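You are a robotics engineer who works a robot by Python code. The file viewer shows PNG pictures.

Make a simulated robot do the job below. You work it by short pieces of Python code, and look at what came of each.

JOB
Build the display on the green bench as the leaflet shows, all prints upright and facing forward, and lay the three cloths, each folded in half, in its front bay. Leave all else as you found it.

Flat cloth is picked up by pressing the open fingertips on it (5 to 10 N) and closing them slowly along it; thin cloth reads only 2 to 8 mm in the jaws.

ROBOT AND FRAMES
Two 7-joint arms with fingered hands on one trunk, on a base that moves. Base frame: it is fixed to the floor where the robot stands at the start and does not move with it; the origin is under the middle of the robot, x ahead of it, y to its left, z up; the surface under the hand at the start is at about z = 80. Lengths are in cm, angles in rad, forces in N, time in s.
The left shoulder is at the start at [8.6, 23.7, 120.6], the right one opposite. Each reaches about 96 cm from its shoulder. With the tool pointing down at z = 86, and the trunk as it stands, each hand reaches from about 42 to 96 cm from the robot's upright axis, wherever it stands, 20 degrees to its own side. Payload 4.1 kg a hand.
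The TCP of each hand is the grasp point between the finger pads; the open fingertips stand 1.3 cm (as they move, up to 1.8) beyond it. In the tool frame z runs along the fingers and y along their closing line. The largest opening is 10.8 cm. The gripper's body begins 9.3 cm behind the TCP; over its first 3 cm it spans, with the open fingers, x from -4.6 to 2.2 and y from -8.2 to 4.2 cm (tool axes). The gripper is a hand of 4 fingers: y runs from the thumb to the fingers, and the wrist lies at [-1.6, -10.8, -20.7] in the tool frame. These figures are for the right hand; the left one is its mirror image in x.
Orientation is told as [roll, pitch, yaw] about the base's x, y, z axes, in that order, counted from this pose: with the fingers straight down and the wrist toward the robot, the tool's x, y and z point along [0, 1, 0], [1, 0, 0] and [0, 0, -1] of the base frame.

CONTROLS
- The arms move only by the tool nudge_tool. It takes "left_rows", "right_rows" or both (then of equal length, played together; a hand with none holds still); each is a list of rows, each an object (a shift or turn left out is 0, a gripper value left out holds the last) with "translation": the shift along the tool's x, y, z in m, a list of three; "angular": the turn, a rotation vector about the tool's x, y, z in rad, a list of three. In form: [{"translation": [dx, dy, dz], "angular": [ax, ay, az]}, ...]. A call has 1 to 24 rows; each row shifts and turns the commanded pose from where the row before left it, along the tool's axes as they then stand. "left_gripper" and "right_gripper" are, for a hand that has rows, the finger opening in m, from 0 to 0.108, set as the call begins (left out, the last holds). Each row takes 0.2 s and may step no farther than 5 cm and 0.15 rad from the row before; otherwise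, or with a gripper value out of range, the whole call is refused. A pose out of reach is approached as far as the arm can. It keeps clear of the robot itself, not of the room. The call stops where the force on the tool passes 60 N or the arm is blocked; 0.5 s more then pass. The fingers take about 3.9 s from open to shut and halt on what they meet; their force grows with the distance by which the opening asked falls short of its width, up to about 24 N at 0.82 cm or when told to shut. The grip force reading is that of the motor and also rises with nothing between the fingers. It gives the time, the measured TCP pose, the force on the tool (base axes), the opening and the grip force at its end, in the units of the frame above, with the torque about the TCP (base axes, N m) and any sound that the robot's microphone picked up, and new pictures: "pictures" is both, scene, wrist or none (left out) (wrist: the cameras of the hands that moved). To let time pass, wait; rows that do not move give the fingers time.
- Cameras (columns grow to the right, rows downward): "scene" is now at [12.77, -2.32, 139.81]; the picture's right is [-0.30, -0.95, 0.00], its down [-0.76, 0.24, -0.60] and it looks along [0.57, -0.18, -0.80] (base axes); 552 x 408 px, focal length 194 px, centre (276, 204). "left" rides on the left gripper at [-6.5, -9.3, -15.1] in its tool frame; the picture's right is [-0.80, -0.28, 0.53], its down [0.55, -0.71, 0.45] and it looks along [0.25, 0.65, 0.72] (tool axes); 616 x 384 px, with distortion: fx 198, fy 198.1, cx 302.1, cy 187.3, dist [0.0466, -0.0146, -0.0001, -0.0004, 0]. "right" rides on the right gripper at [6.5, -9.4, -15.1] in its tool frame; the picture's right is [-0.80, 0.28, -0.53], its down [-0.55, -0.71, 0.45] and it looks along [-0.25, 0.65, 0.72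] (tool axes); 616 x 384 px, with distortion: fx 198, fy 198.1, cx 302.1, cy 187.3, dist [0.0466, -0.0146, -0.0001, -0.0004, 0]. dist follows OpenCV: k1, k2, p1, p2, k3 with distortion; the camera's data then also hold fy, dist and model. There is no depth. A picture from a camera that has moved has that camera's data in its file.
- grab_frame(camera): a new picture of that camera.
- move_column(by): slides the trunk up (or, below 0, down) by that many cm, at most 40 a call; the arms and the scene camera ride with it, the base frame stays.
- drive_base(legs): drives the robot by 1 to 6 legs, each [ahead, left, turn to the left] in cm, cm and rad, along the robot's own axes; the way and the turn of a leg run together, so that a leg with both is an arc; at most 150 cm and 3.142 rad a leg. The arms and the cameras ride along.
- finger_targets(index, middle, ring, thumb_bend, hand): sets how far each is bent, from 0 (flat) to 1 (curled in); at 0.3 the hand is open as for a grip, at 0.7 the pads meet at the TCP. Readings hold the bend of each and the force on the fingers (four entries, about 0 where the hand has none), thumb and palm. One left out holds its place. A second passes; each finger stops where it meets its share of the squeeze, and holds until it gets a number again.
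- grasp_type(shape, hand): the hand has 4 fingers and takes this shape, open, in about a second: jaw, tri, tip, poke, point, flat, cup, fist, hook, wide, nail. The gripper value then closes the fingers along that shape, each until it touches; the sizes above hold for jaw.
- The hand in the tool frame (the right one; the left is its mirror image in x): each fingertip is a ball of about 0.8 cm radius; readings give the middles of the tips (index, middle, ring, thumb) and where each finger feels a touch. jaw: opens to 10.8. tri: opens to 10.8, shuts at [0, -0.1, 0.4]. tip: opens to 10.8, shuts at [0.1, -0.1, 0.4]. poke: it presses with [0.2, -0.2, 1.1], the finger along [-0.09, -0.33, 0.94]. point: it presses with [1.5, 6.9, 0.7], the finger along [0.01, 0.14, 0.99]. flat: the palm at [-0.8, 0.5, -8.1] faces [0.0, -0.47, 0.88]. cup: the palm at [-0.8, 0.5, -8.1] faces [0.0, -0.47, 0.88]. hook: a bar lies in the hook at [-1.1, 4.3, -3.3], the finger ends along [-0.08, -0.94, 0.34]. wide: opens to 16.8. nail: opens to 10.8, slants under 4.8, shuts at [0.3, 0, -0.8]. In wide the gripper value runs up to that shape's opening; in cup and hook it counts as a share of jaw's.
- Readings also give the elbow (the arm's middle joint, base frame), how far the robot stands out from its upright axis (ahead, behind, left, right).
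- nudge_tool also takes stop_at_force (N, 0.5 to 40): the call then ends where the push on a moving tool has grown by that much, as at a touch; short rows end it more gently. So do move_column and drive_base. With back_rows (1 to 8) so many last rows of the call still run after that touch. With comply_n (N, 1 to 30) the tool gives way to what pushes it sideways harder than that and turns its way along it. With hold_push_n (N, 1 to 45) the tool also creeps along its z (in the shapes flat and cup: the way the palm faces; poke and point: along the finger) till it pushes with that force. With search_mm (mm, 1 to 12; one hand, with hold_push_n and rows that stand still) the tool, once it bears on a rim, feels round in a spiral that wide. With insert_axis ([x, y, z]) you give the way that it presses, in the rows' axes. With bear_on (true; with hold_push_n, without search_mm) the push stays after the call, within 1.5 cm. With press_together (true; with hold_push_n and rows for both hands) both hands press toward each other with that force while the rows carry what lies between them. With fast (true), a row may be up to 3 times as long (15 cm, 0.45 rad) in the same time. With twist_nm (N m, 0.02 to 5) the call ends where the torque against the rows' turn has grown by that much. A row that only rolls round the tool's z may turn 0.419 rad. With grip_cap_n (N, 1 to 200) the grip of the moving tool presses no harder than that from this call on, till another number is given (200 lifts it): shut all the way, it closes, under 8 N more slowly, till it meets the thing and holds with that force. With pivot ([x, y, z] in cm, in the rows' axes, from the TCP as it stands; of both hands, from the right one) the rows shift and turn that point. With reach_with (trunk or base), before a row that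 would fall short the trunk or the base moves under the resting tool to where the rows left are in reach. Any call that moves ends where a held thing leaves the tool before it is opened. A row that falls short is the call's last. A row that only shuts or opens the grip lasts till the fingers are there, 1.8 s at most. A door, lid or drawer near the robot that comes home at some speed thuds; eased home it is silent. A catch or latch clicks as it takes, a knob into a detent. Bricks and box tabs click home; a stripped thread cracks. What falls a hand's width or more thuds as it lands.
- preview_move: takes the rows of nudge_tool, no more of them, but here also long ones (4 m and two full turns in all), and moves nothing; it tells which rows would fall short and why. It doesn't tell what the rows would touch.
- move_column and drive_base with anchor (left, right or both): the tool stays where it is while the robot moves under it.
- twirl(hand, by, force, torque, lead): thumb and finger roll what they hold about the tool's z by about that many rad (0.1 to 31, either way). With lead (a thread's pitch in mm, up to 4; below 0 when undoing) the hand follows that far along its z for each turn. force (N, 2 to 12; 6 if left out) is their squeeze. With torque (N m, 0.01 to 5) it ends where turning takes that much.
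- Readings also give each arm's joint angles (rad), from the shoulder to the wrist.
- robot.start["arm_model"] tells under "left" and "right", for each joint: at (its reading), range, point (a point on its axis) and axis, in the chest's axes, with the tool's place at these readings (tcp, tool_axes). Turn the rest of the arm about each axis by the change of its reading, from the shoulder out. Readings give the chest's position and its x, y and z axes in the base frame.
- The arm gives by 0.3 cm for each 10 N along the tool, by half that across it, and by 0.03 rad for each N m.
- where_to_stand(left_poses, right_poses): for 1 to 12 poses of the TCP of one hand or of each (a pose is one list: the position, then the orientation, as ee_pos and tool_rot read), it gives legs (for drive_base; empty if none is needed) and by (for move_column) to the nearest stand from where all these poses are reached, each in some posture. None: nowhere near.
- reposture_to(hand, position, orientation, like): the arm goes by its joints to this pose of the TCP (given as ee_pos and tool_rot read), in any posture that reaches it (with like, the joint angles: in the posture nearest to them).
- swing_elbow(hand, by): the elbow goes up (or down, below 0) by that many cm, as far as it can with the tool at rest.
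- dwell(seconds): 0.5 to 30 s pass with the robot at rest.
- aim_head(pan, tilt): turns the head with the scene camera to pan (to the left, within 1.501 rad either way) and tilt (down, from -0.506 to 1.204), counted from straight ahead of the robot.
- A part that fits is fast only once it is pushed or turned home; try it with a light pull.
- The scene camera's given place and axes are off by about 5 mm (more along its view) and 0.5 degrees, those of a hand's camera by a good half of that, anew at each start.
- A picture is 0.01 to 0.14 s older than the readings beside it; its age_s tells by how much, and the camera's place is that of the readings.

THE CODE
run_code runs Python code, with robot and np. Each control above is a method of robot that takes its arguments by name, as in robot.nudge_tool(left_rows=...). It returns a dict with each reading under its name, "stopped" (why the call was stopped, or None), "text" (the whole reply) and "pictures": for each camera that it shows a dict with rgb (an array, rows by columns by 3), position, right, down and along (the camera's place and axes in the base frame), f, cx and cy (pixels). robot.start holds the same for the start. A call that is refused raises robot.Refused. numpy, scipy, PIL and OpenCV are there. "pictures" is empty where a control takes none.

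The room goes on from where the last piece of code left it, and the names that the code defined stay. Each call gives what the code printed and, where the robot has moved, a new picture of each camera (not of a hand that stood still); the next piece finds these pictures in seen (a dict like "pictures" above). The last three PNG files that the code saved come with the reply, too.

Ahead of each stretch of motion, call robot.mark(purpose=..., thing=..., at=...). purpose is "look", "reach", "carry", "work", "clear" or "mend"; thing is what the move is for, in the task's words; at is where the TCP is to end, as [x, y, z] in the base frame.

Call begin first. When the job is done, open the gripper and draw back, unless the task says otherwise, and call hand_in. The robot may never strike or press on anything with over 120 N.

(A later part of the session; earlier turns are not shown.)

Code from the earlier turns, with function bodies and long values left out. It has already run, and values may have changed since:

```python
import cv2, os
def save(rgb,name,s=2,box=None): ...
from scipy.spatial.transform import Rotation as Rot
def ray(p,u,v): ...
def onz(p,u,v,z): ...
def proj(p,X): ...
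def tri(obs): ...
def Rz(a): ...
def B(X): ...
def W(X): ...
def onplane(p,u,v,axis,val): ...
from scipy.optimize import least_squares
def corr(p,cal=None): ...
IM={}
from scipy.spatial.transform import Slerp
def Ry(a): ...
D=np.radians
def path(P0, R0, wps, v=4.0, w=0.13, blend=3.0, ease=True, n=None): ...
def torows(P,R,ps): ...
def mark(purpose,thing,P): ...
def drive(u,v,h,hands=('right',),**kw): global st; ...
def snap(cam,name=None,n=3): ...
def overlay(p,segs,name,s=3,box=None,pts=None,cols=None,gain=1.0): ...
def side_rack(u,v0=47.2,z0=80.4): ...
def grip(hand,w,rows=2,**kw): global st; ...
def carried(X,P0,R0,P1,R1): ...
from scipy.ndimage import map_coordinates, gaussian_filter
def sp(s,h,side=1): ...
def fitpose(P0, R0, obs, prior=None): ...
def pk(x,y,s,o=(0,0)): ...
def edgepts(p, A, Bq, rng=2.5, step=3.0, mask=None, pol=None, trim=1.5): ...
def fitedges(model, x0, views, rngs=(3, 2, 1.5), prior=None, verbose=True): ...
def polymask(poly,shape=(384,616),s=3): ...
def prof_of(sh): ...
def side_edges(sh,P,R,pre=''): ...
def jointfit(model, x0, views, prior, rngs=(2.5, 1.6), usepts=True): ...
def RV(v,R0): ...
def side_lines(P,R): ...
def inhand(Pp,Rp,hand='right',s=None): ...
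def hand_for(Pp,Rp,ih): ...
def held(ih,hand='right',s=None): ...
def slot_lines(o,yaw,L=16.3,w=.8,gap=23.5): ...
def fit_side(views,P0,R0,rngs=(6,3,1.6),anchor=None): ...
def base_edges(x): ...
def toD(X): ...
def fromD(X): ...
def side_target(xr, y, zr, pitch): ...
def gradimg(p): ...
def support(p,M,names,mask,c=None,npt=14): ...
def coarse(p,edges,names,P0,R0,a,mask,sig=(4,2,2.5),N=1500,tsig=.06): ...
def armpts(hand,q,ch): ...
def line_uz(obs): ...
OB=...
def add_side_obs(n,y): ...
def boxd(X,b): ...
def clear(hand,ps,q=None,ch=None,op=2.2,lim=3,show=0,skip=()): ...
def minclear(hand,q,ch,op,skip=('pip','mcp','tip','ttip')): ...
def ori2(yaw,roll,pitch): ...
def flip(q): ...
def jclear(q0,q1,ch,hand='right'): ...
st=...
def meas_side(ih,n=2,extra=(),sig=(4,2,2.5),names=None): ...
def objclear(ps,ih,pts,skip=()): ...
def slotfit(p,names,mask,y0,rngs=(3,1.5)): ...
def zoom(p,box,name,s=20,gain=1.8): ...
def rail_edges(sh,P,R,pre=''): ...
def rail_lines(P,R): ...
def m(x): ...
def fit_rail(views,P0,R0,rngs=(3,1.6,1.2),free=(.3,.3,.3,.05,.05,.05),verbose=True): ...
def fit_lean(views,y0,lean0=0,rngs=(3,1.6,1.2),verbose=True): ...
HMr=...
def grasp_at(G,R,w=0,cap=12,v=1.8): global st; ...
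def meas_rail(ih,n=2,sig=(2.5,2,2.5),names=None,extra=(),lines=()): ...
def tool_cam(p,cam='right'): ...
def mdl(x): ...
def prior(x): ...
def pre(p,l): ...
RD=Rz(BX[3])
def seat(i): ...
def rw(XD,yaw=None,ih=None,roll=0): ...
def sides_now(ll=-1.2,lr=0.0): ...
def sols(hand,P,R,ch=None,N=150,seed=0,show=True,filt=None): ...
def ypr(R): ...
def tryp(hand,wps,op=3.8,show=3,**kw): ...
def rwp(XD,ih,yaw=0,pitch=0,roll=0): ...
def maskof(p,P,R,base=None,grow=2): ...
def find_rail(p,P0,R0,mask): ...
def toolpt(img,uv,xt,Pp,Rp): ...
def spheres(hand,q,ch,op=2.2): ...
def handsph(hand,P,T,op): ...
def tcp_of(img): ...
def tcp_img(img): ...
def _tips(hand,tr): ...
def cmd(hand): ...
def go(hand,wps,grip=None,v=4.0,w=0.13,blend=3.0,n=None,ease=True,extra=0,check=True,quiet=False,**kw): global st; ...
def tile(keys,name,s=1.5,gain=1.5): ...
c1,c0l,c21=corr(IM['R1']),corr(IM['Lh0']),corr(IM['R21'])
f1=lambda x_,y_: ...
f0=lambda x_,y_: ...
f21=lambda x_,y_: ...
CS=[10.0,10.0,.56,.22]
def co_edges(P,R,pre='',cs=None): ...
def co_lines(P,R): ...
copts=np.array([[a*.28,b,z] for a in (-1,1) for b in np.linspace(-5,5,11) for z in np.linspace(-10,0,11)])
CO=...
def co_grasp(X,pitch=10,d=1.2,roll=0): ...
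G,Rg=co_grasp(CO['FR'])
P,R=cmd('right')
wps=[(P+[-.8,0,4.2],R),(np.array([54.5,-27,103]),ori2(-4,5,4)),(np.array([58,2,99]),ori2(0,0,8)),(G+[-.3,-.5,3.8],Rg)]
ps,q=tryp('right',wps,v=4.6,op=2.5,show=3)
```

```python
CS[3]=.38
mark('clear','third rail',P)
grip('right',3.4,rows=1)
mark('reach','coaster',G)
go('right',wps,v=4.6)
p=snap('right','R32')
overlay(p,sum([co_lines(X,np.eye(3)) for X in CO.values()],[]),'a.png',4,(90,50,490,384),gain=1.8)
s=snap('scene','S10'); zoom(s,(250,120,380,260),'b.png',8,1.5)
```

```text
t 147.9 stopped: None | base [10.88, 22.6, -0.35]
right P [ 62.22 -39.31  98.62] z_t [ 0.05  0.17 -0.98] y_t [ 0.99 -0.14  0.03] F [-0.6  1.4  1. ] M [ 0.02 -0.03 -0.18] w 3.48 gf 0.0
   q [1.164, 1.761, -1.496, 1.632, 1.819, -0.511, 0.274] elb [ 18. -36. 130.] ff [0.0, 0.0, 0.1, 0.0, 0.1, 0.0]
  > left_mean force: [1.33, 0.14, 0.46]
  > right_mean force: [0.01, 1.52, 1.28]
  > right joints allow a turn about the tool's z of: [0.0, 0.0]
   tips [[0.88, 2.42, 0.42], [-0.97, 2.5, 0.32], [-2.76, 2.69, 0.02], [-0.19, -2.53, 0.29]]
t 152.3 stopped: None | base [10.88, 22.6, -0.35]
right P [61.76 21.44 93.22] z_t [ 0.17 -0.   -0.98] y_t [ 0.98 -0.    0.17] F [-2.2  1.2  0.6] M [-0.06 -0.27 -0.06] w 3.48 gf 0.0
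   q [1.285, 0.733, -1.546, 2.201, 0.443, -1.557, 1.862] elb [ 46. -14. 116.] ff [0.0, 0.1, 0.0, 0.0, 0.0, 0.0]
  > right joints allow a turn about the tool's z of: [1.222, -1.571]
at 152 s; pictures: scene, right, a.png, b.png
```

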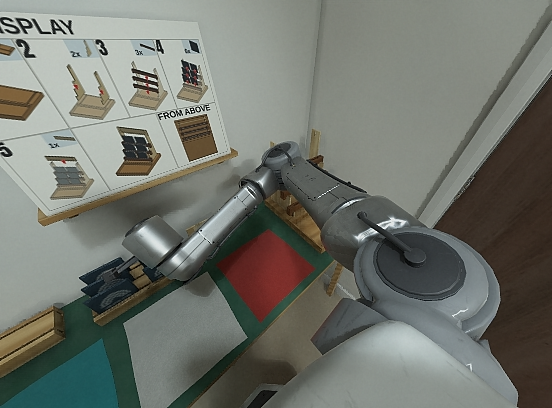

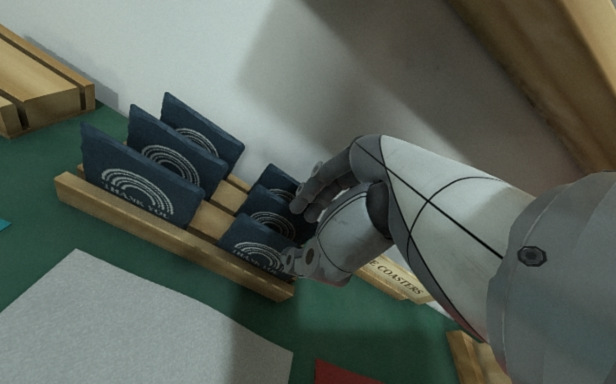

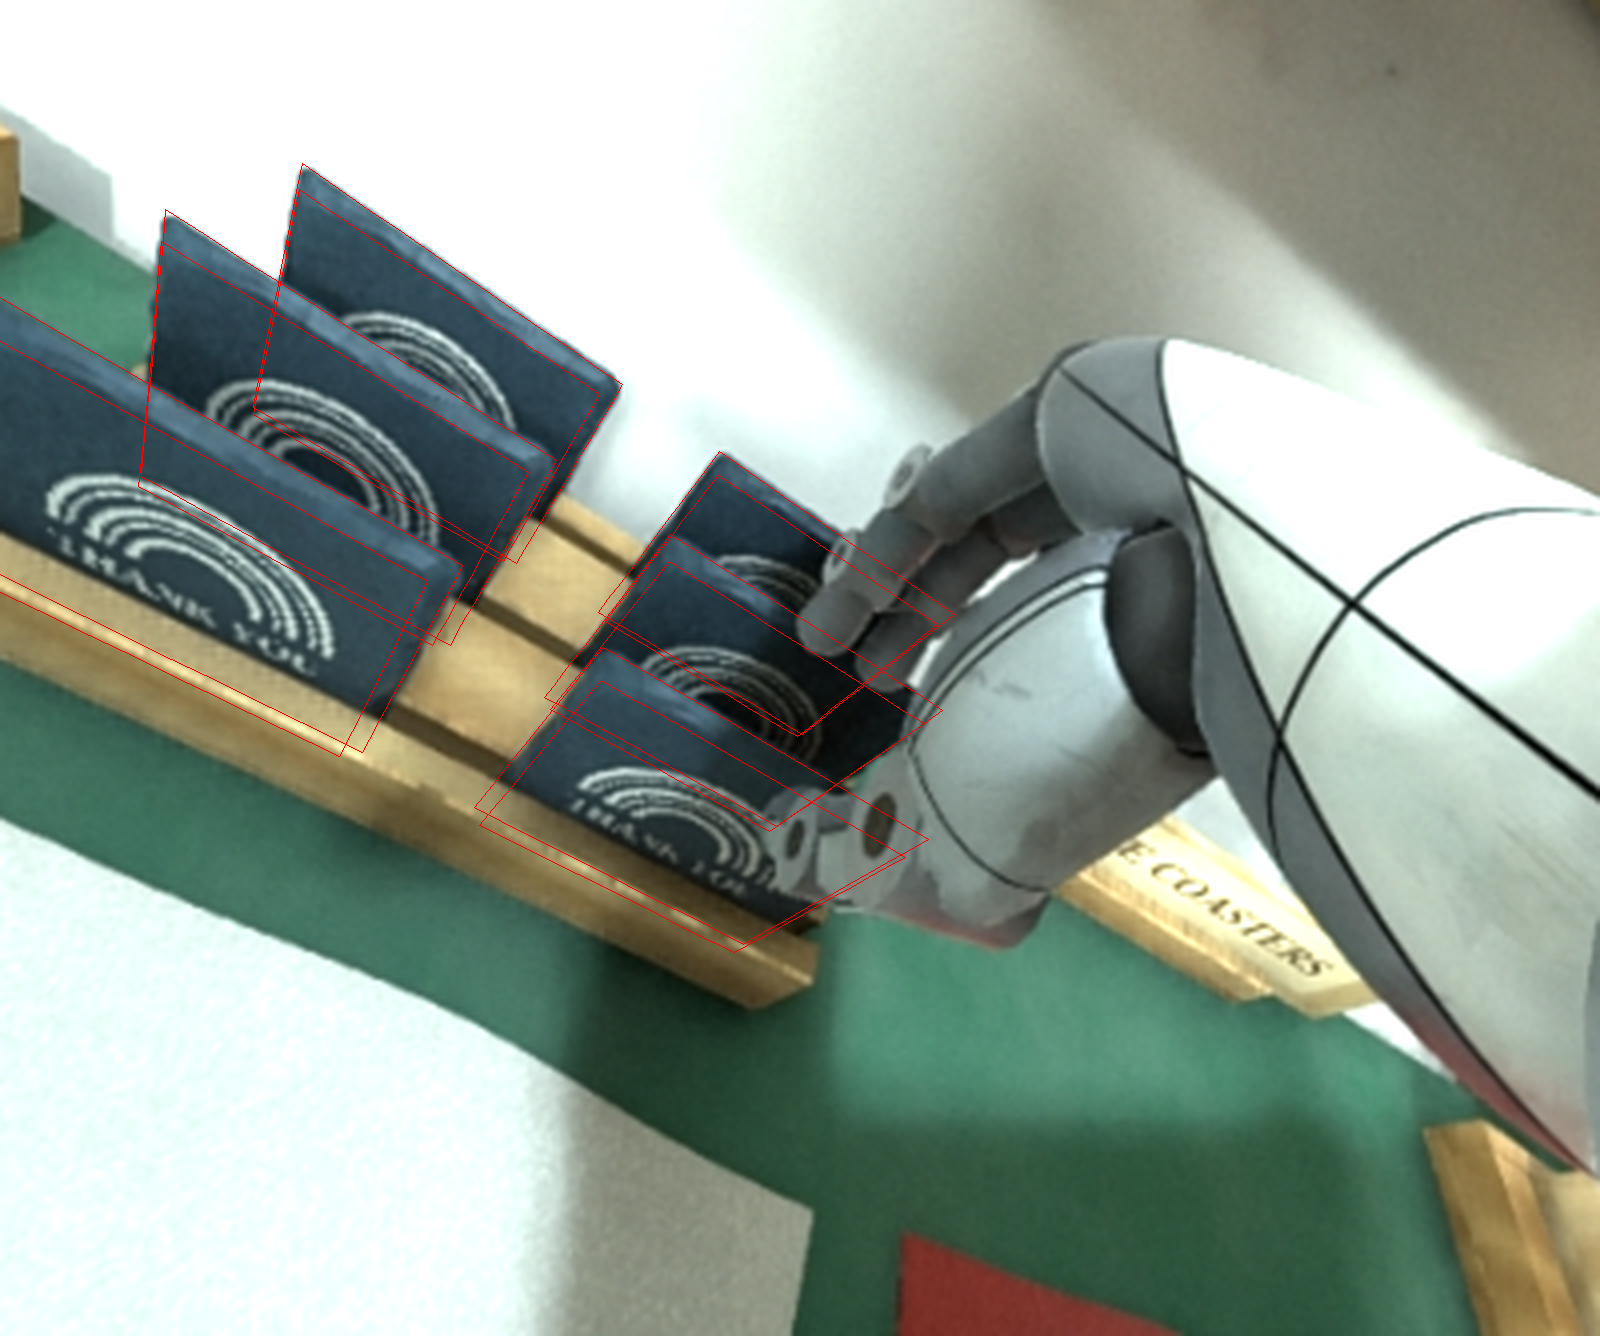

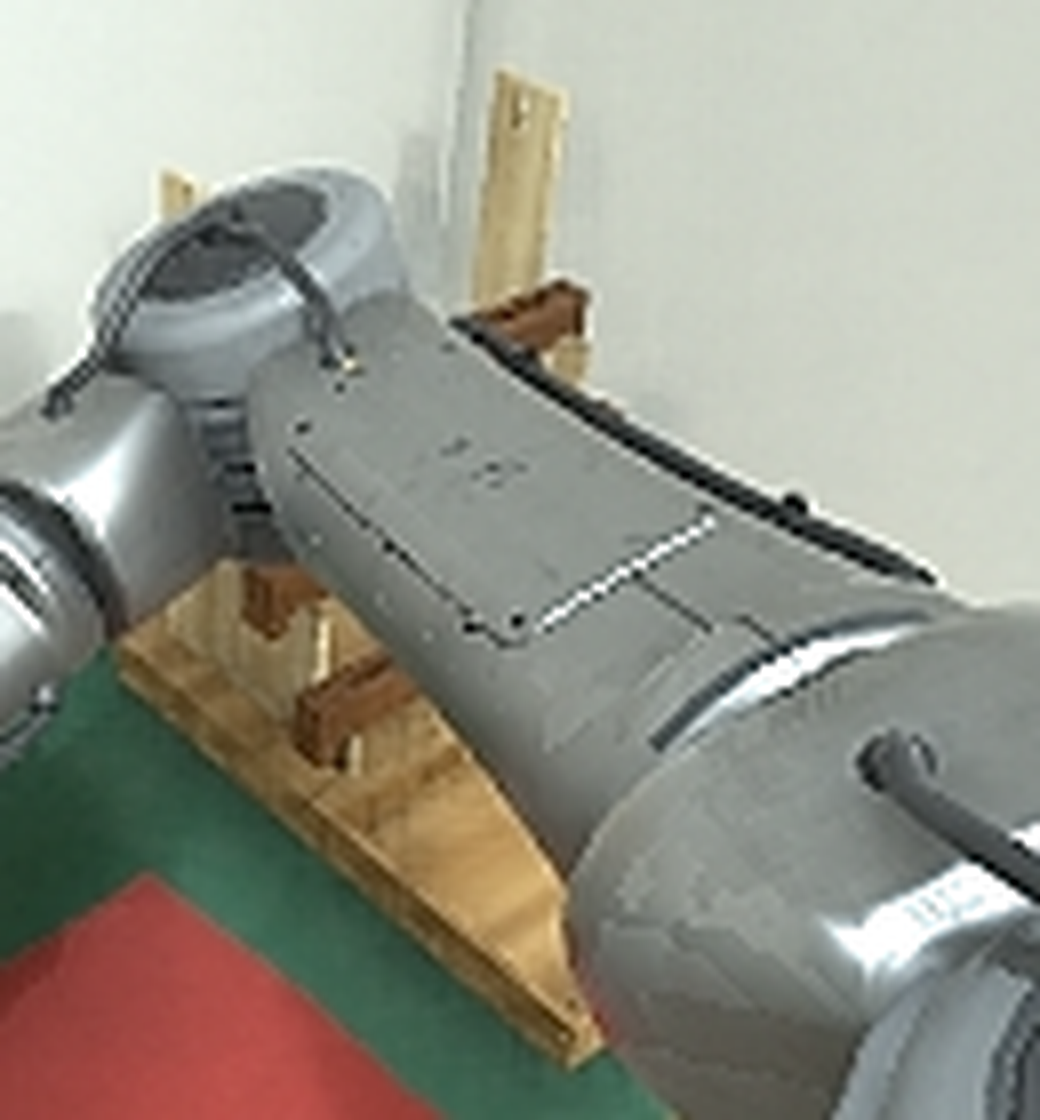

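```python
def co_take(G,Rg,w=1.8):
    go('right',[(G+[0,0,2.8],Rg),(G,Rg)],grip=w,v=.5,blend=.3,ease=False,stop_at_force=6)
    assert not st['stopped'] and max(st['right_finger forces'])<2
    grip('right',0,rows=2,grip_cap_n=12)
co_take(G,Rg)
p=snap('right','R33')
overlay(p,co_lines(CO['FR'],np.eye(3)),'a.png',7,(190,120,420,340),gain=2.2)
```

```text
t 154.3 stopped: None | base [10.88, 22.6, -0.35]
right P [62.   21.89 89.36] z_t [ 0.17 -0.   -0.98] y_t [ 0.98 -0.    0.17] F [0.3 0.5 1.3] M [-0.04  0.24  0.02] w 1.74 gf 0.0
   q [1.234, 0.695, -1.597, 2.135, 0.365, -1.52, 1.881] elb [ 46. -13. 113.] ff [0.1, 0.0, 0.0, 0.1, 0.0, 0.2]
  > right joints allow a turn about the tool's z of: [1.222, -4.538]
t 156.2 stopped: None | base [10.88, 22.6, -0.35]
right P [61.97 21.9  89.37] z_t [ 0.17 -0.   -0.98] y_t [0.98 0.   0.17] F [0.2 0.3 1. ] M [-0.02  0.24  0.12] w 0.0 gf 12.3
   q [1.236, 0.695, -1.597, 2.136, 0.365, -1.518, 1.88] elb [ 46. -14. 113.] ff [4.9, 5.0, 2.2, 0.0, 12.2, 0.0]
  > left_mean force: [1.25, 0.28, 0.42]
  > right_mean force: [0.6, 0.29, 1.46]
  > right_touch: [[0.79, 0.24, 0.32], [-1.01, 0.24, 0.39], [-2.79, 0.16, 0.0], [0.12, -0.35, 0.39]]
  > right joints allow a turn about the tool's z of: [1.222, -4.538]
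   tips [[0.76, 0.65, 0.4], [-1.03, 0.66, 0.51], [-2.78, 0.81, 0.11], [0.12, -0.9, 0.42]]
at 156 s; pictures: scene, right, a.png
```

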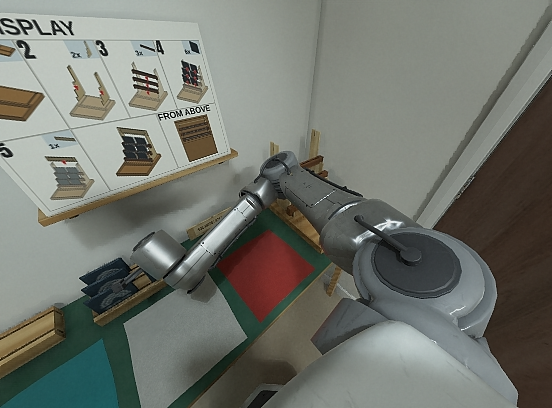

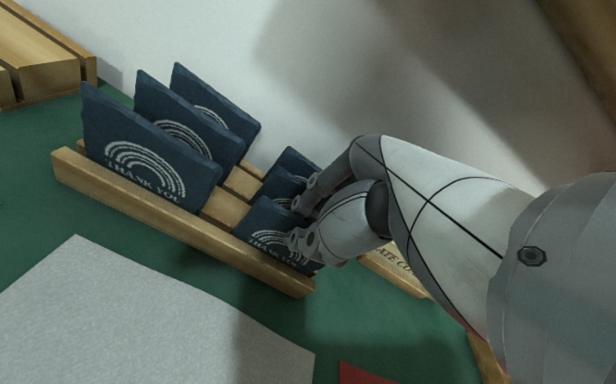

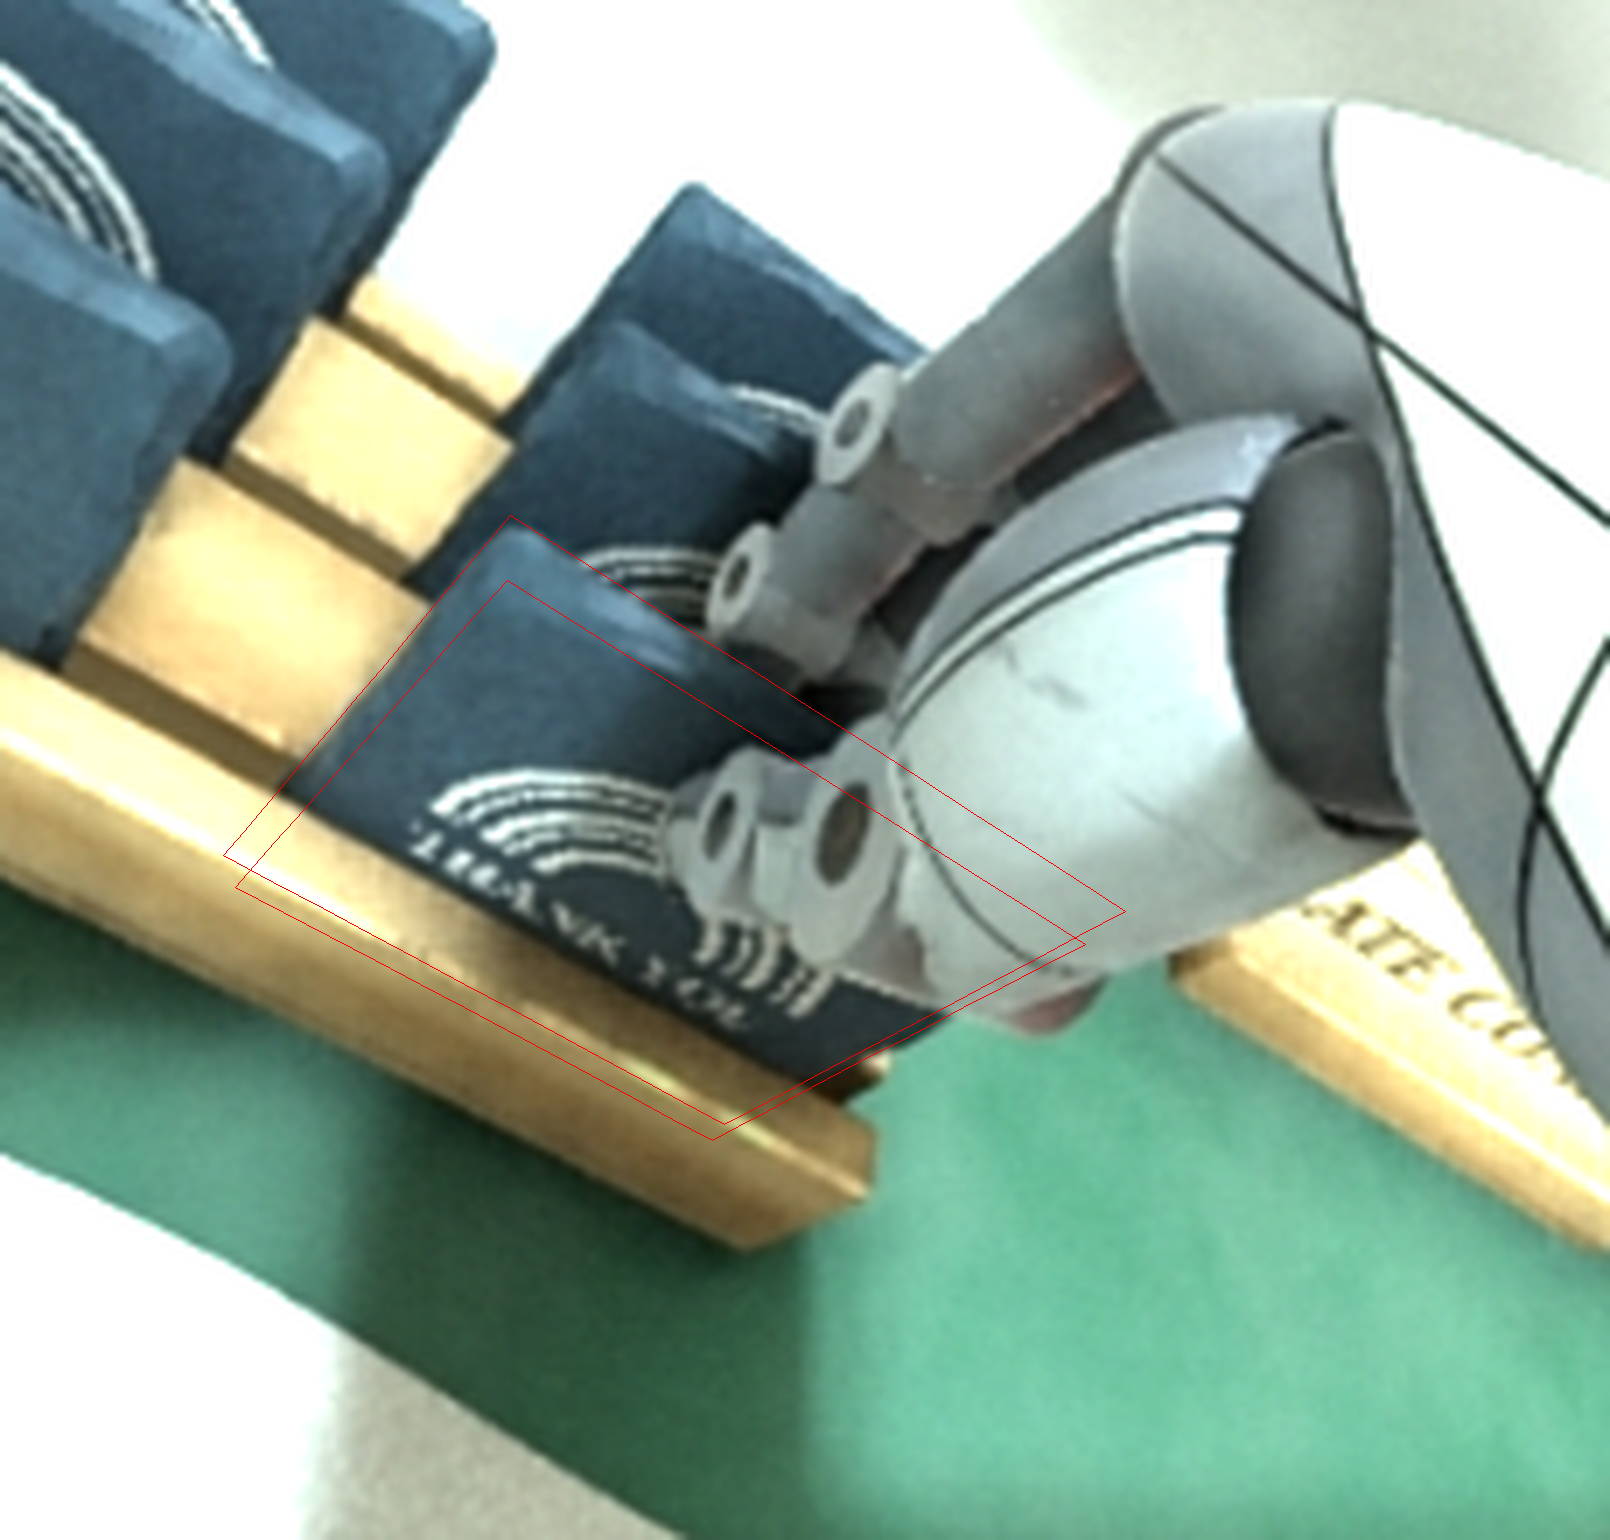

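```python
RL_=[np.array([1.9,11.85,4.62]),np.array([6.1,11.85,10.6]),np.array([10.3,11.85,16.55])]
def slotD(i,side): return RL_[i]+[0,5.6*(1 if side=='L' else -1),0]
def co_path(key,i,side,Rg,swing=6,up=1.7):
    X=CO[key]; ih0=inhand(X,np.eye(3)); P,R=cmd('right')
    g=P+R@[0,-.1,.35]; Rs=Ry(-D(swing)); ihs=inhand(g+Rs@(X-g),Rs)
    S_=slotD(i,side); top=S_[2]+10+up; zt=fromD([0,0,top])[2]
    fin=hand_for(fromD([S_[0],S_[1],top]),RD@Rz(D(.3)),ihs)
    cross=hand_for(fromD([min(S_[0]-2.5,3.5),25,top+1]),RD,ihs)
    Rmid=Slerp([0,1],Rot.from_matrix([R,fin[1]]))([.5]).as_matrix()[0]
    zz=max(P[2]+6.5,0)
    wps=[(P+[0,0,4.6],R),(np.array([min(P[0]-4.5,59),P[1]-3,P[2]+6.8]),R),(np.array([56.5,0,(P[2]+6.8+cross[0][2])/2+1]),Rmid),cross,fin]
    return wps,ih0,ihs
wps,ih0,ihs=co_path('FR',0,'R',Rg)
OB.pop('cFR',None)
P,R=cmd('right'); ps=path(P,R,wps,v=4.6,blend=1.5); clear('right',ps,op=.2,show=3); objclear(ps,ih0,copts,skip=('table',)); objclear(ps[2:],ihs,copts,skip=('table',))
print(robot.preview_move(right_rows=torows(P,R,ps))['text'].split('\n')[0]); print([a.round(2) for a,b in ps[:5]])
```

```text
2 [58.7 19.7 95.6] [ 1.29  0.79 -1.53  2.32  0.47 -1.61  1.88] elb [ 45. -16. 117.] err 0.0
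5 [56.9  7.5 97.8] [ 0.73  0.89 -0.87  2.47  0.42 -1.75  1.35] elb [ 34. -24. 104.] err 0.0
8 [55.7 -5.4 99. ] [ 0.35  0.75 -0.21  2.47  0.5  -1.83  0.8 ] elb [ 25. -24.  95.] err 0.0
11 [ 53.6 -18.2  99.3] [ 0.14  0.88  0.16  2.38  0.75 -1.67  0.58] elb [ 17. -29.  97.] err 0.0
14 [ 52.8 -31.2  99.2] [ 0.02  0.95  0.42  2.13  0.93 -1.54  0.3 ] elb [ 13. -31.  99.] err 0.0
17 [ 53.5 -42.9  98.6] [ 0.04  1.03  0.5   1.78  1.06 -1.43  0.  ] elb [ 13. -33. 102.] err 0.0
18 [ 53.6 -44.3  98.5] [ 0.05  1.04  0.51  1.73  1.07 -1.42 -0.04] elb [ 14. -33. 102.] err 0.0
rows 19 ikerr 0.0 [(('dip', 'cMR'), (1.3, 0)), (('mid', 'cMR'), (1.8, 0)), (('tip', 'cMR'), (2.5, 0)), (('pip', 'cMR'), (2.6, 0)), (('pip', 'rail3'), (2.9, 18))]
obj [('crack', (0.0, 0)), ('rail1', (1.7, 18)), ('sRb', (1.7, 18)), ('rail2', (3.1, 18)), ('sLb', (3.3, 14)), ('cFL', (3.6, 0)), ('sRa', (3.7, 18)), ('cMR', (3.9, 0))]
obj [('sRb', (1.2, 16)), ('rail1', (1.7, 16)), ('sLb', (2.6, 12)), ('rail2', (2.7, 16)), ('crack', (3.4, 0)), ('sRa', (3.6, 16))]
every row is in reach
[array([62.01, 21.86, 90.81]), array([61.76, 21.69, 93.65]), array([58.75, 19.69, 95.57]), array([57.37, 16.15, 96.56]), array([57.13, 11.85, 97.17])]
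at 156 s; pictures: scene
```

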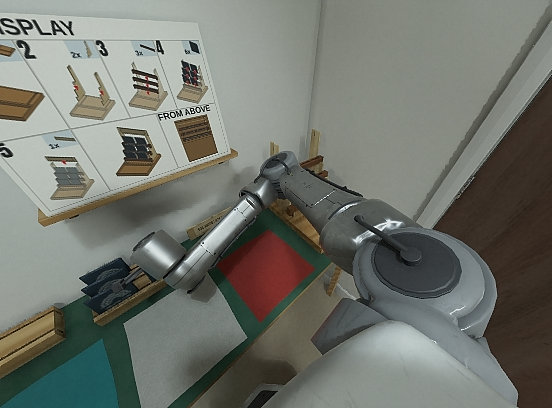

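```python
def path(P0,R0,wps,v=4.0,w=0.13,blend=3.0,ease=True,n=None):
    Ps=[np.array(P0,float)]+[np.array(a,float) for a,b in wps]; Rs=[R0]+[b for a,b in wps]
    vs=list(v) if np.ndim(v) else [v]*len(wps); v=max(vs)
    L=[max(np.linalg.norm(Ps[i+1]-Ps[i])/vs[i],Rot.from_matrix(Rs[i+1]@Rs[i].T).magnitude()/w,1e-3) for i in range(len(wps))]
    T=np.r_[0,np.cumsum(L)]; tt=np.linspace(0,T[-1],801)
    PP=np.stack([np.interp(tt,T,[p[k] for p in Ps]) for k in range(3)],1)
    Q=Slerp(T,Rot.from_matrix(Rs))(np.clip(tt,0,T[-1])).as_quat()
    for i in range(1,len(Q)):
        if Q[i]@Q[i-1]<0: Q[i]*=-1
    if blend>0 and len(wps)>1:
        h=min(int(blend/v/T[-1]*800),399)
        if h>0:
            def sm(A):
                E=np.vstack([2*A[0]-A[h:0:-1],A,2*A[-1]-A[-2:-h-2:-1]]); k=np.ones(2*h+1)/(2*h+1)
                return np.stack([np.convolve(E[:,j],k,'valid') for j in range(A.shape[1])],1)
            PP=sm(PP); Q=sm(Q)
    N=n or int(np.ceil(T[-1]+(2 if ease and T[-1]>1 else 0)-1e-6))
    sp=np.ones(N)
    if ease and N>=3:
        sp[0]=sp[-1]=.33
        if N>=5: sp[1]=sp[-2]=.7
        else: sp[0]=sp[-1]=.5
    out=[]
    for x_ in np.cumsum(sp)/sp.sum()*800:
        i=min(int(x_),799); f=x_-i
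        out.append((PP[i]*(1-f)+PP[i+1]*f,Rot.from_quat(Q[i]*(1-f)+Q[i+1]*f).as_matrix()))
    return out
def co_path(key,i,side,swing=6,up=1.7):
    X=CO[key]; ih0=inhand(X,np.eye(3)); P,R=cmd('right')
    g=P+R@[0,-.1,.35]; Rs=Ry(-D(swing)); ihs=inhand(g+Rs@(X-g),Rs)
    S_=slotD(i,side); top=S_[2]+10+up
    fin=hand_for(fromD([S_[0],S_[1],top]),RD@Rz(D(.3)),ihs)
    cross=hand_for(fromD([min(S_[0]-2.5,3.5),26,top+1]),RD,ihs)
    Rmid=Slerp([0,1],Rot.from_matrix([R,fin[1]]))([.5]).as_matrix()[0]
    wps=[(P+[0,0,4.4],R),(np.array([min(P[0]-3.5,60),P[1]-4,P[2]+6.5]),R),(np.array([58.3,0,(P[2]+6.5+cross[0][2])/2+.5]),Rmid),cross,fin]
    return wps,ih0,ihs,[1.8,3.5,4.8,4.8,4.2]
wps,ih0,ihs,vs=co_path('FR',0,'R')
P,R=cmd('right'); ps=path(P,R,wps,v=vs); clear('right',ps,op=.2); objclear(ps[3:],ihs,copts,skip=('table',)); print([a.round(1) for a,b in ps[:6]])
mark('carry','coaster',wps[-1][0])
go('right',wps,v=vs)
p=snap('right','R34')
overlay(p,co_lines(*held(ihs))+rail_lines(fromD(RL_[0]),RD),'a.png',5.5,(130,110,440,384),gain=1.8)
```

```text
rows 20 ikerr 0.0 [(('dip', 'cMR'), (1.0, 0)), (('mid', 'cMR'), (1.1, 0)), (('pip', 'cMR'), (1.8, 0)), (('tip', 'cMR'), (2.5, 1)), (('pip', 'rail3'), (2.9, 19))]
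obj [('sRb', (1.2, 16)), ('rail1', (1.7, 16)), ('crack', (2.2, 0)), ('sLb', (2.4, 12)), ('rail2', (2.7, 16)), ('sRa', (3.6, 16))]
[array([62. , 21.9, 90. ]), array([62. , 21.9, 91.2]), array([62. , 21.8, 93. ]), array([60.8, 20.5, 94.5]), array([59. , 17.9, 95.7]), array([58.5, 13.7, 96.4])]
t 161.4 stopped: None | base [10.88, 22.6, -0.35]
right P [ 53.51 -44.4   98.42] z_t [ 0.07 -0.01 -1.  ] y_t [ 0.99 -0.07  0.07] F [-1.1  0.1 -1.7] M [ 0.19 -0.09 -0.01] w 0.0 gf 12.0
   q [0.939, 1.96, -1.415, 1.792, 1.731, -0.361, 0.161] elb [ 11. -35. 133.] ff [5.8, 4.8, 0.3, 0.1, 10.8, 0.1]
  > right_touch: [[0.89, 0.29, 0.4], [-1.06, 0.08, 0.49], -, [-0.05, -0.3, 0.39]]
  > right joints allow a turn about the tool's z of: [0.0, 0.0]
at 161 s; pictures: scene, right, a.png
```

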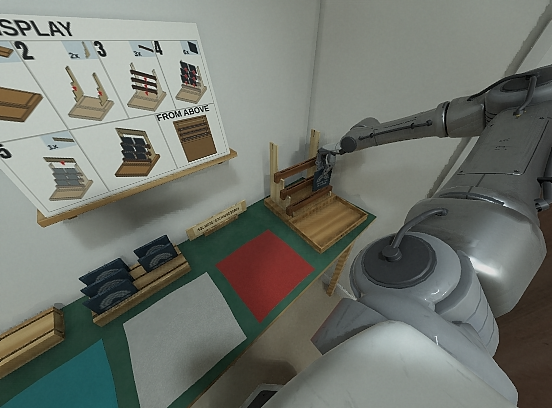

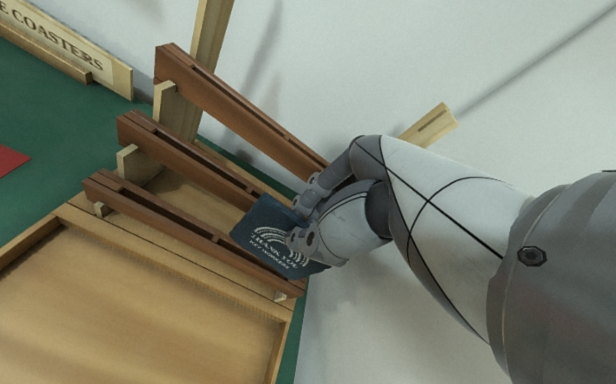

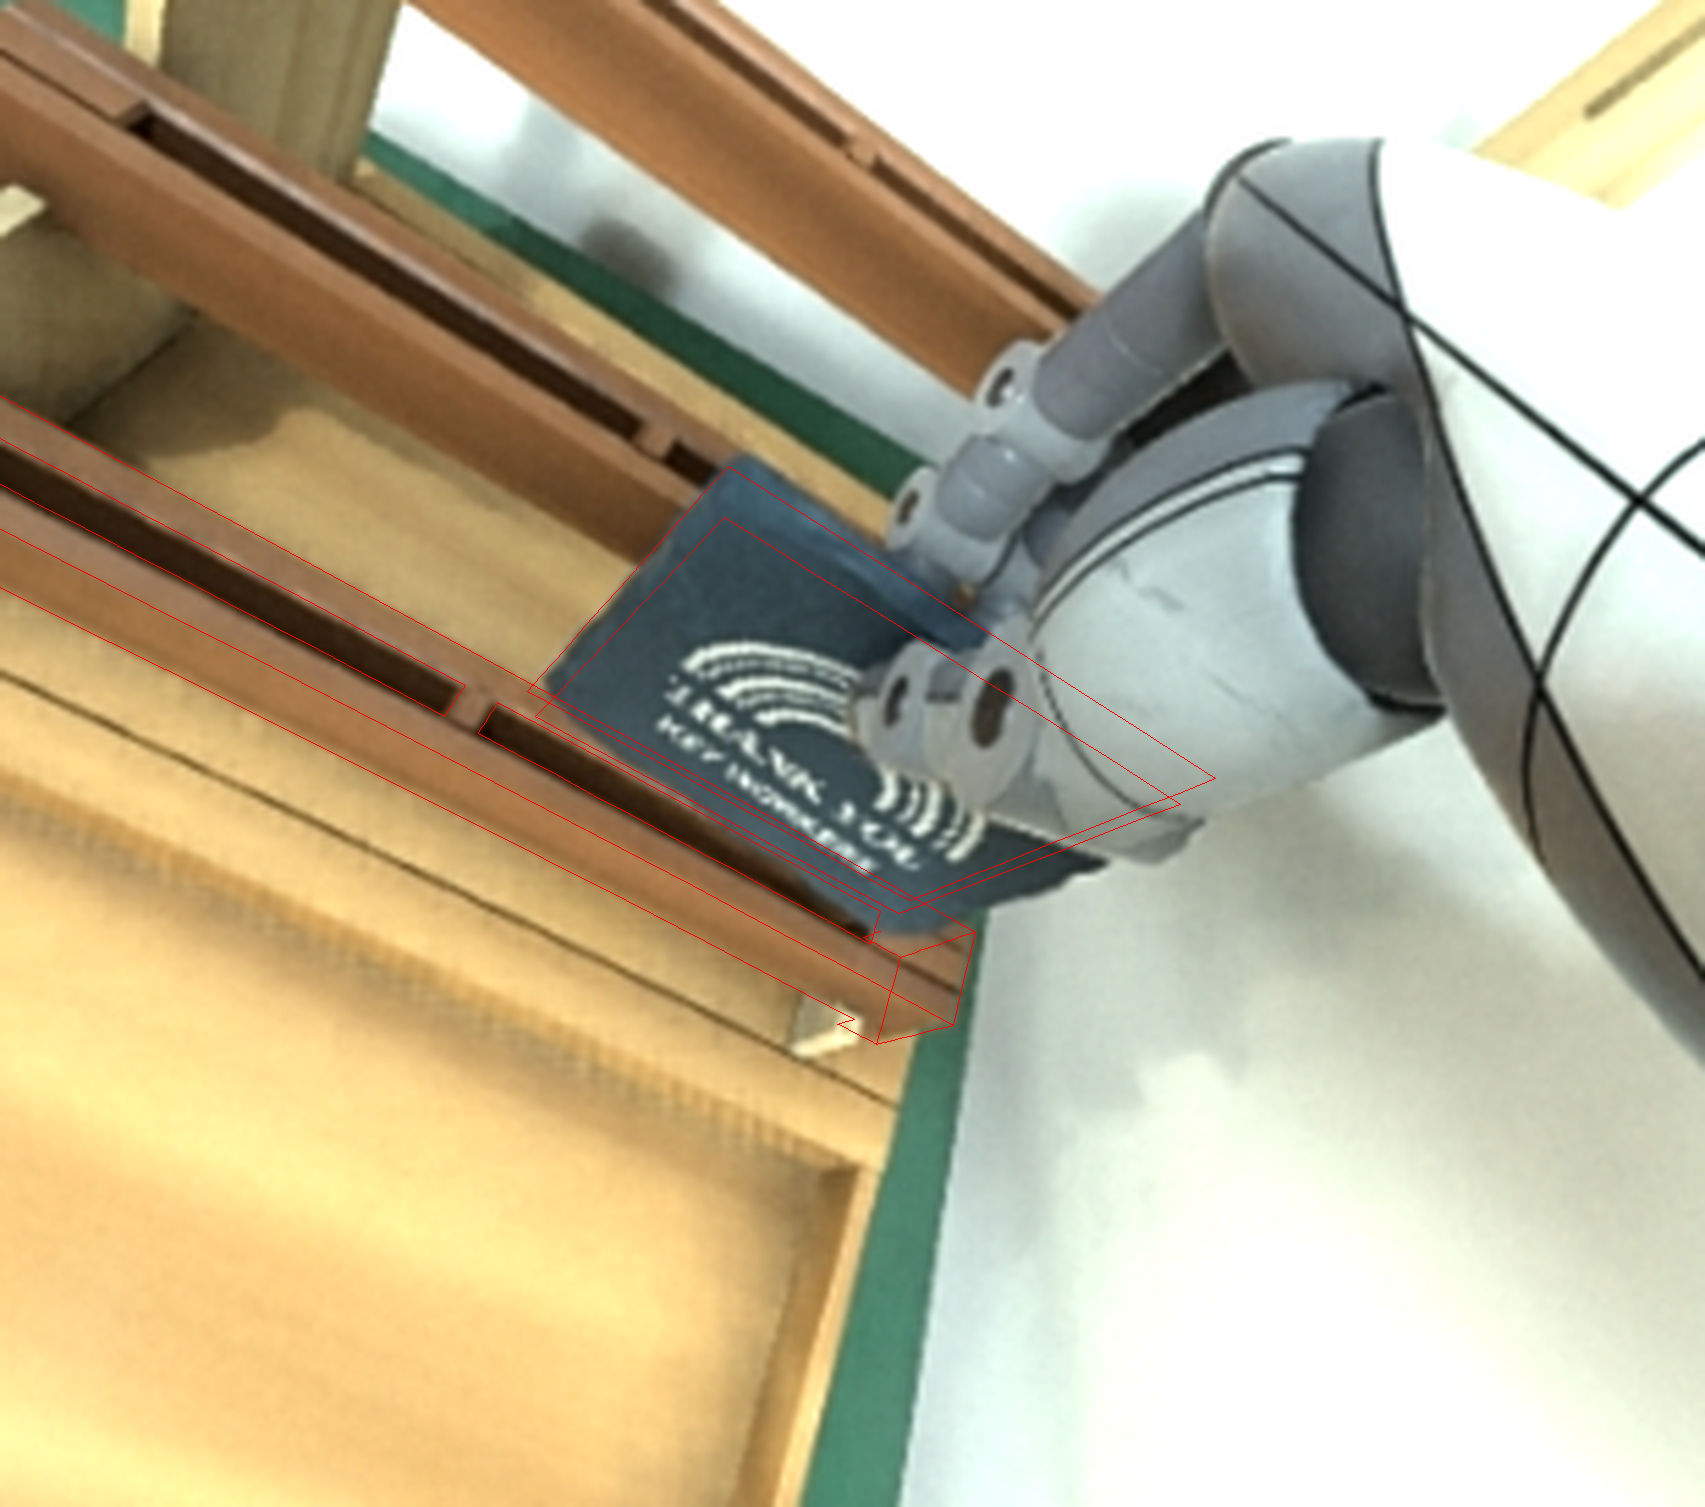

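```python
TS=30
def rect(p,P,R,ext=.5):
    ys=np.arange(5+ext,-5-ext,-1/TS)-.5/TS; zs=np.arange(ext,-10-ext,-1/TS)-.5/TS; Y_,Z_=np.meshgrid(ys,zs)
    X=P+np.stack([np.full_like(Y_,-CS[2]/2),Y_,Z_],-1)@R.T; uv=proj(corr(p),W(X)).astype(np.float32)
    return cv2.remap(np.asarray(p['rgb'],np.float32),uv[...,0],uv[...,1],cv2.INTER_CUBIC)
I3=np.eye(3)
ims=[rect(IM[k],CO[c_],I3) for k,c_ in (('R33','FL'),('R32','FL'),('R1','FL'),('Lh5','FL'),('R33','FR'),('R32','FR'),('Lh0','FR'))]+[rect(IM['R34'],*held(ihs))]
im=np.vstack([np.hstack(ims[:4]),np.hstack(ims[4:])]); im=np.clip(im*2,0,255); im[::330//11*1][:, :, 0]+=0
for k in range(8):
    r0,c0_=(k//4)*330,(k%4)*330; im[r0:r0+330:3,c0_+165]=(255,0,0); im[r0+165,c0_:c0_+330:3]=(255,0,0)
save(im,'a.png',1.3)
```

```text
at 161 s; pictures: a.png
```

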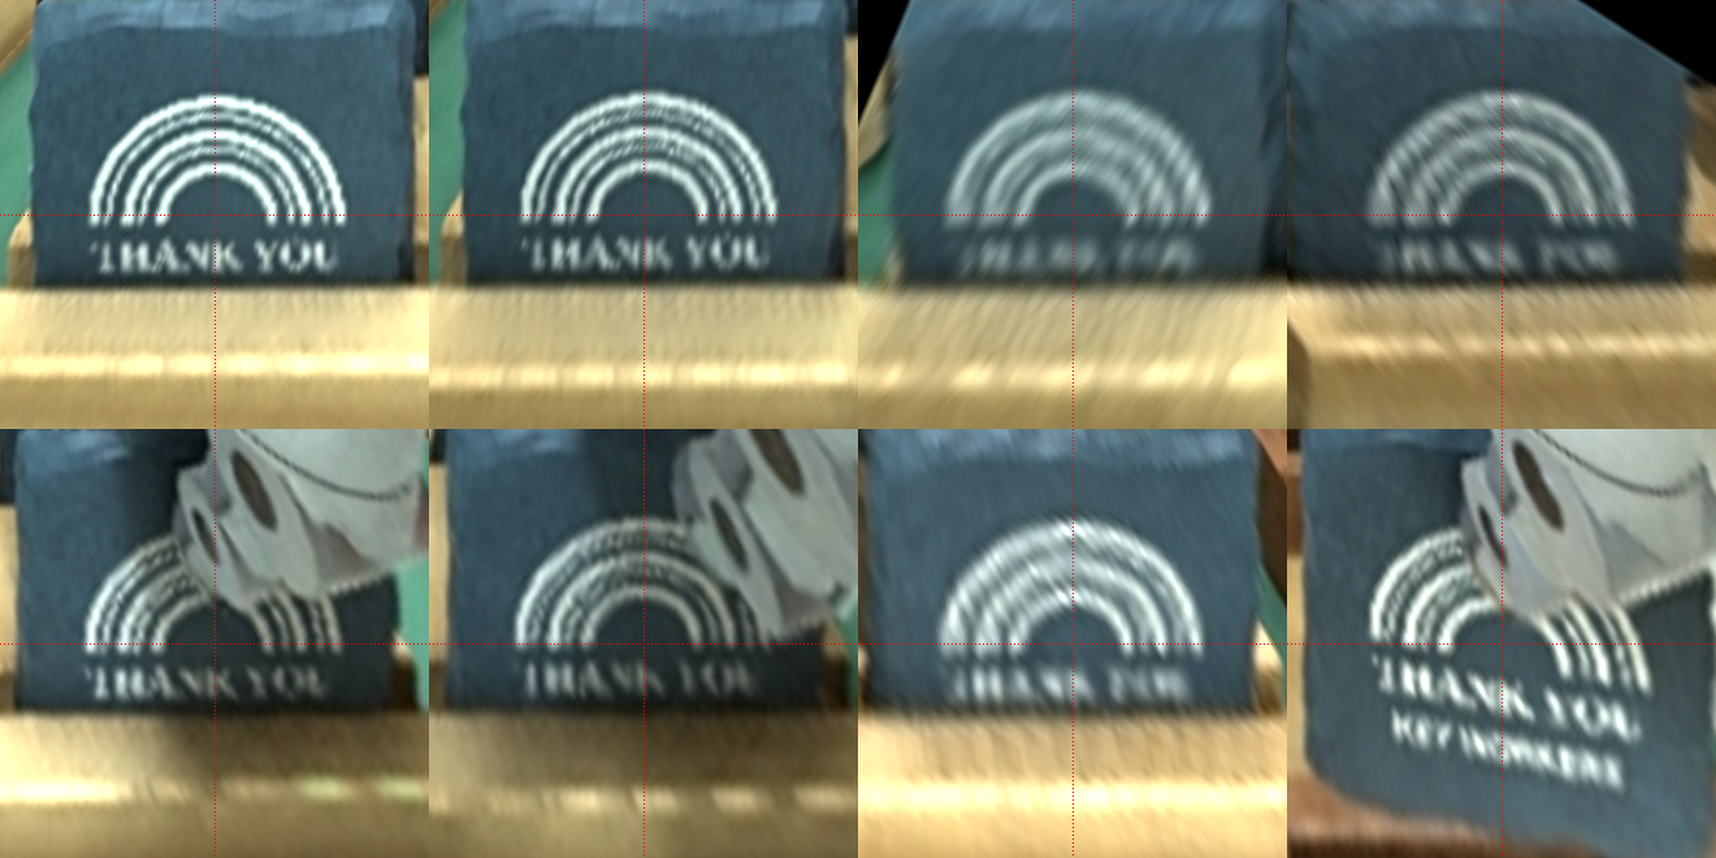

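```python
poly=np.array([(845,700),(880,662),(915,638),(960,648),(985,630),(950,590),(883,548),(888,490),(930,463),(972,420),(978,370),(1030,336),(1075,323),(1203,200),(1280,136),(1385,136),(2700,400),(2700,1510),(1705,1510),(1705,1050),(1445,720),(1207,822),(1160,865),(1110,862),(980,817),(940,788),(880,768),(853,742)])/5.5+[130,110]
m=np.zeros((384,616),np.uint8); cv2.fillPoly(m,[np.round(poly).astype(np.int32)],1); HMc=cv2.dilate(m,np.ones((5,5),np.uint8))>0
CO['FL'][1]=CO['ML'][1]=CO['BL'][1]=35.23; CO['FR'][1]=CO['MR'][1]=CO['BR'][1]=21.75
def mk_tpl(im,zmax):
    g=im.mean(2); bg=np.median(g[60:int(zmax*TS+15),40:290]); t=np.clip((g-bg)/(np.percentile(g[60:200,40:290],97)-bg),-.1,1.3)
    ok=np.zeros_like(t,bool); ok[int(1.6*TS+15):int(zmax*TS+15),int(1.45*TS):int(9.55*TS)]=True; return t,ok
TPL=mk_tpl(rect(IM['R33'],CO['FL'],I3),6.65)
def print_res(p,P,R,pix,tpl,c=None,bl=.45):
    # forward model: look up the template along each pixel's rays
    o=R.T@(pix['o']-P); d=pix['d']@R; k=(-CS[2]/2-o[0])/d[...,0]; y=o[1]+k*d[...,1]; z=o[2]+k*d[...,2]
    v=map_coordinates(tpl[0],[(.5-z)*TS-.5,(5.5-y)*TS-.5],order=1,mode='nearest')@pix['w']
    A=np.c_[v,np.ones_like(v),pix['uv'],v[:,None]*pix['uv']]; co=np.linalg.lstsq(A,pix['g'],rcond=None)[0]
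    return (A@co-pix['g'])/pix['g'].std()
def print_pix(p,P,R,tpl,mask,bl=.45):
    c=corr(p); q=proj(c,W(P+np.array([[-.28,y,z] for y in (-5,5) for z in (0,-10)])@R.T)); lo=np.maximum(q.min(0).astype(int)-3,1); hi=np.minimum(q.max(0).astype(int)+4,[614,382])
    uv=np.array([(a,b) for b in range(lo[1],hi[1]) for a in range(lo[0],hi[0]) if mask is None or not mask[b,a]],float)
    Rd=lambda U:B(np.array([ray(c,*u_) for u_ in U])); d0=Rd(uv); o=B(c['position'])
    ol=R.T@(o-P); dl=d0@R; k=(-.28-ol[0])/dl[:,0]; y=ol[1]+k*dl[:,1]; z=ol[2]+k*dl[:,2]
    ok=map_coordinates(tpl[1].astype(float),[(.5-z)*TS,(5.5-y)*TS],order=0)>.5; uv=uv[ok]; d0=d0[ok]
    dx=Rd(uv+[1,0])-d0; dy=Rd(uv+[0,1])-d0; off=np.array([(a,b) for a in (-1.3,0,1.3) for b in (-1.3,0,1.3)])*bl; w_=np.exp(-(off**2).sum(1)/(2*bl*bl)); 
    g=np.asarray(p['rgb'],float).mean(2)
    if bl>.6: g=gaussian_filter(g,bl*.8)
    return dict(o=o,d=d0[:,None]+off[None,:,0,None]*dx[:,None]+off[None,:,1,None]*dy[:,None],w=w_/w_.sum(),uv=(uv-uv.mean(0))/30,g=g[uv[:,1].astype(int),uv[:,0].astype(int)])
def fit_print(p,P0,R0,mask=HMc,tpl=None,search=True,sig=(.08,.08,.1),rs=(10,10,10),verbose=True):
    tpl=tpl or TPL; a=np.array([0,0,-1.55]); c0_=P0+R0@a
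    def PR(x): R=R0@Rot.from_rotvec(x[3:]).as_matrix(); return c0_+R0@x[:3]-R@a,R
    x=np.zeros(6)
    if search:
        best=[]
        for pt in np.arange(-8,8.1,2):
            for yw in np.arange(-9,9.1,3):
                x_=np.r_[0,0,0,0,D(pt),D(yw)]
                if yw==-9: pix=print_pix(p,*PR(np.r_[0,0,0,0,D(pt),0]),tpl,mask,1.1)
                for rl in (-3,0,3): x_=x_.copy(); x_[3]=D(rl); best.append((np.mean(print_res(p,*PR(x_),pix,tpl)**2),tuple(x_)))
        x=np.array(min(best)[1])
    for bl in (1.1,.45,.45):
        pix=print_pix(p,*PR(x),tpl,mask,bl)
        s=least_squares(lambda x:np.r_[print_res(p,*PR(x),pix,tpl)/1.0,x[:3]/sig,x[3:]/np.radians(rs)],x,x_scale=[.1,.1,.1,.02,.02,.02],diff_step=None); x=s.x
    if verbose: print('print fit rms %.2f n %d'%(np.sqrt(np.mean(s.fun[:-6]**2)),len(s.fun)),x[:3],np.degrees(x[3:]))
    return PR(x)
for k,c_,mk in (('R32','FL',None),('R33','FR',HMc),('R32','FR',HMr)):
    P_,R_=fit_print(IM[k],CO[c_],I3,mk,search=False,sig=(.15,.3,.06),rs=(.3,3,1)); print(k,c_,P_,P_+R_@[0,0,-10])
Pc_,Rc_=fit_print(IM['R34'],*held(ihs))
def co_report(P_,R_):
    print('bottom L',toD(P_+R_@[0,5,-10]),'R',toD(P_+R_@[0,-5,-10]),'rot',np.degrees(Rot.from_matrix(RD.T@R_).as_rotvec()))
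co_report(Pc_,Rc_)
P1,R1_=fit_rail([(IM['R34'],['topf','topb','botf','endL','endR','vfL','vfR'],HMc|(cv2.fillConvexPoly(np.zeros((384,616),np.uint8),cv2.convexHull(np.round(proj(corr(IM['R34']),W(Pc_+copts*[1,1.08,1.04]@Rc_.T))).astype(np.int32)),1)>0),.3)],fromD(RL_[0]),RD,free=(.3,.3,.05,.005,.005,.02)); print(toD(P1),np.degrees(Rot.from_matrix(RD.T@R1_).as_rotvec()))
overlay(IM['R34'],co_lines(Pc_,Rc_)+rail_lines(P1,R1_),'a.png',9,(200,170,370,320),gain=1.8)
save(np.clip(rect(IM['R34'],Pc_,Rc_,.5)*2,0,255),'b.png',2)
```

```text
print fit rms 0.14 n 3069 [ 0.03 -0.03  0.01] [ 0.03 -0.11  0.06]
R32 FL [62.   35.2  90.56] [62.02 35.2  80.57]
print fit rms 0.31 n 1514 [-0.05 -0.01 -0.  ] [ 0.21 -1.34  0.14]
R33 FR [61.88 21.74 90.55] [62.12 21.77 80.55]
print fit rms 0.25 n 1206 [ 0.08 -0.05  0.01] [ 0.27 -0.28  0.25]
R32 FR [62.04 21.69 90.56] [62.09 21.73 80.56]
print fit rms 0.21 n 1487 [-0.05 -0.03  0.01] [ 0.46  1.64 -6.29]
bottom L [ 2.09 11.19  6.28] R [1.04 1.24 6.22] rot [ 0.44  1.65 -6.01]
r:topf(44) -0.0 r:topb(42) -0.0 r:botf(64) +0.1 r:endL(8) +0.1 r:endR(1) +0.1 r:vfL(5) +0.2 r:vfR(4) -0.0
d [ 0.05 -0.02 -0.03] [-0.08 -0.03  0.18] sd [0.01 0.04 0.03] [0.26 0.21 0.1 ]
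[ 1.95 11.84  4.59] [-0.07 -0.04  0.18]
at 161 s; pictures: a.png, b.png
```

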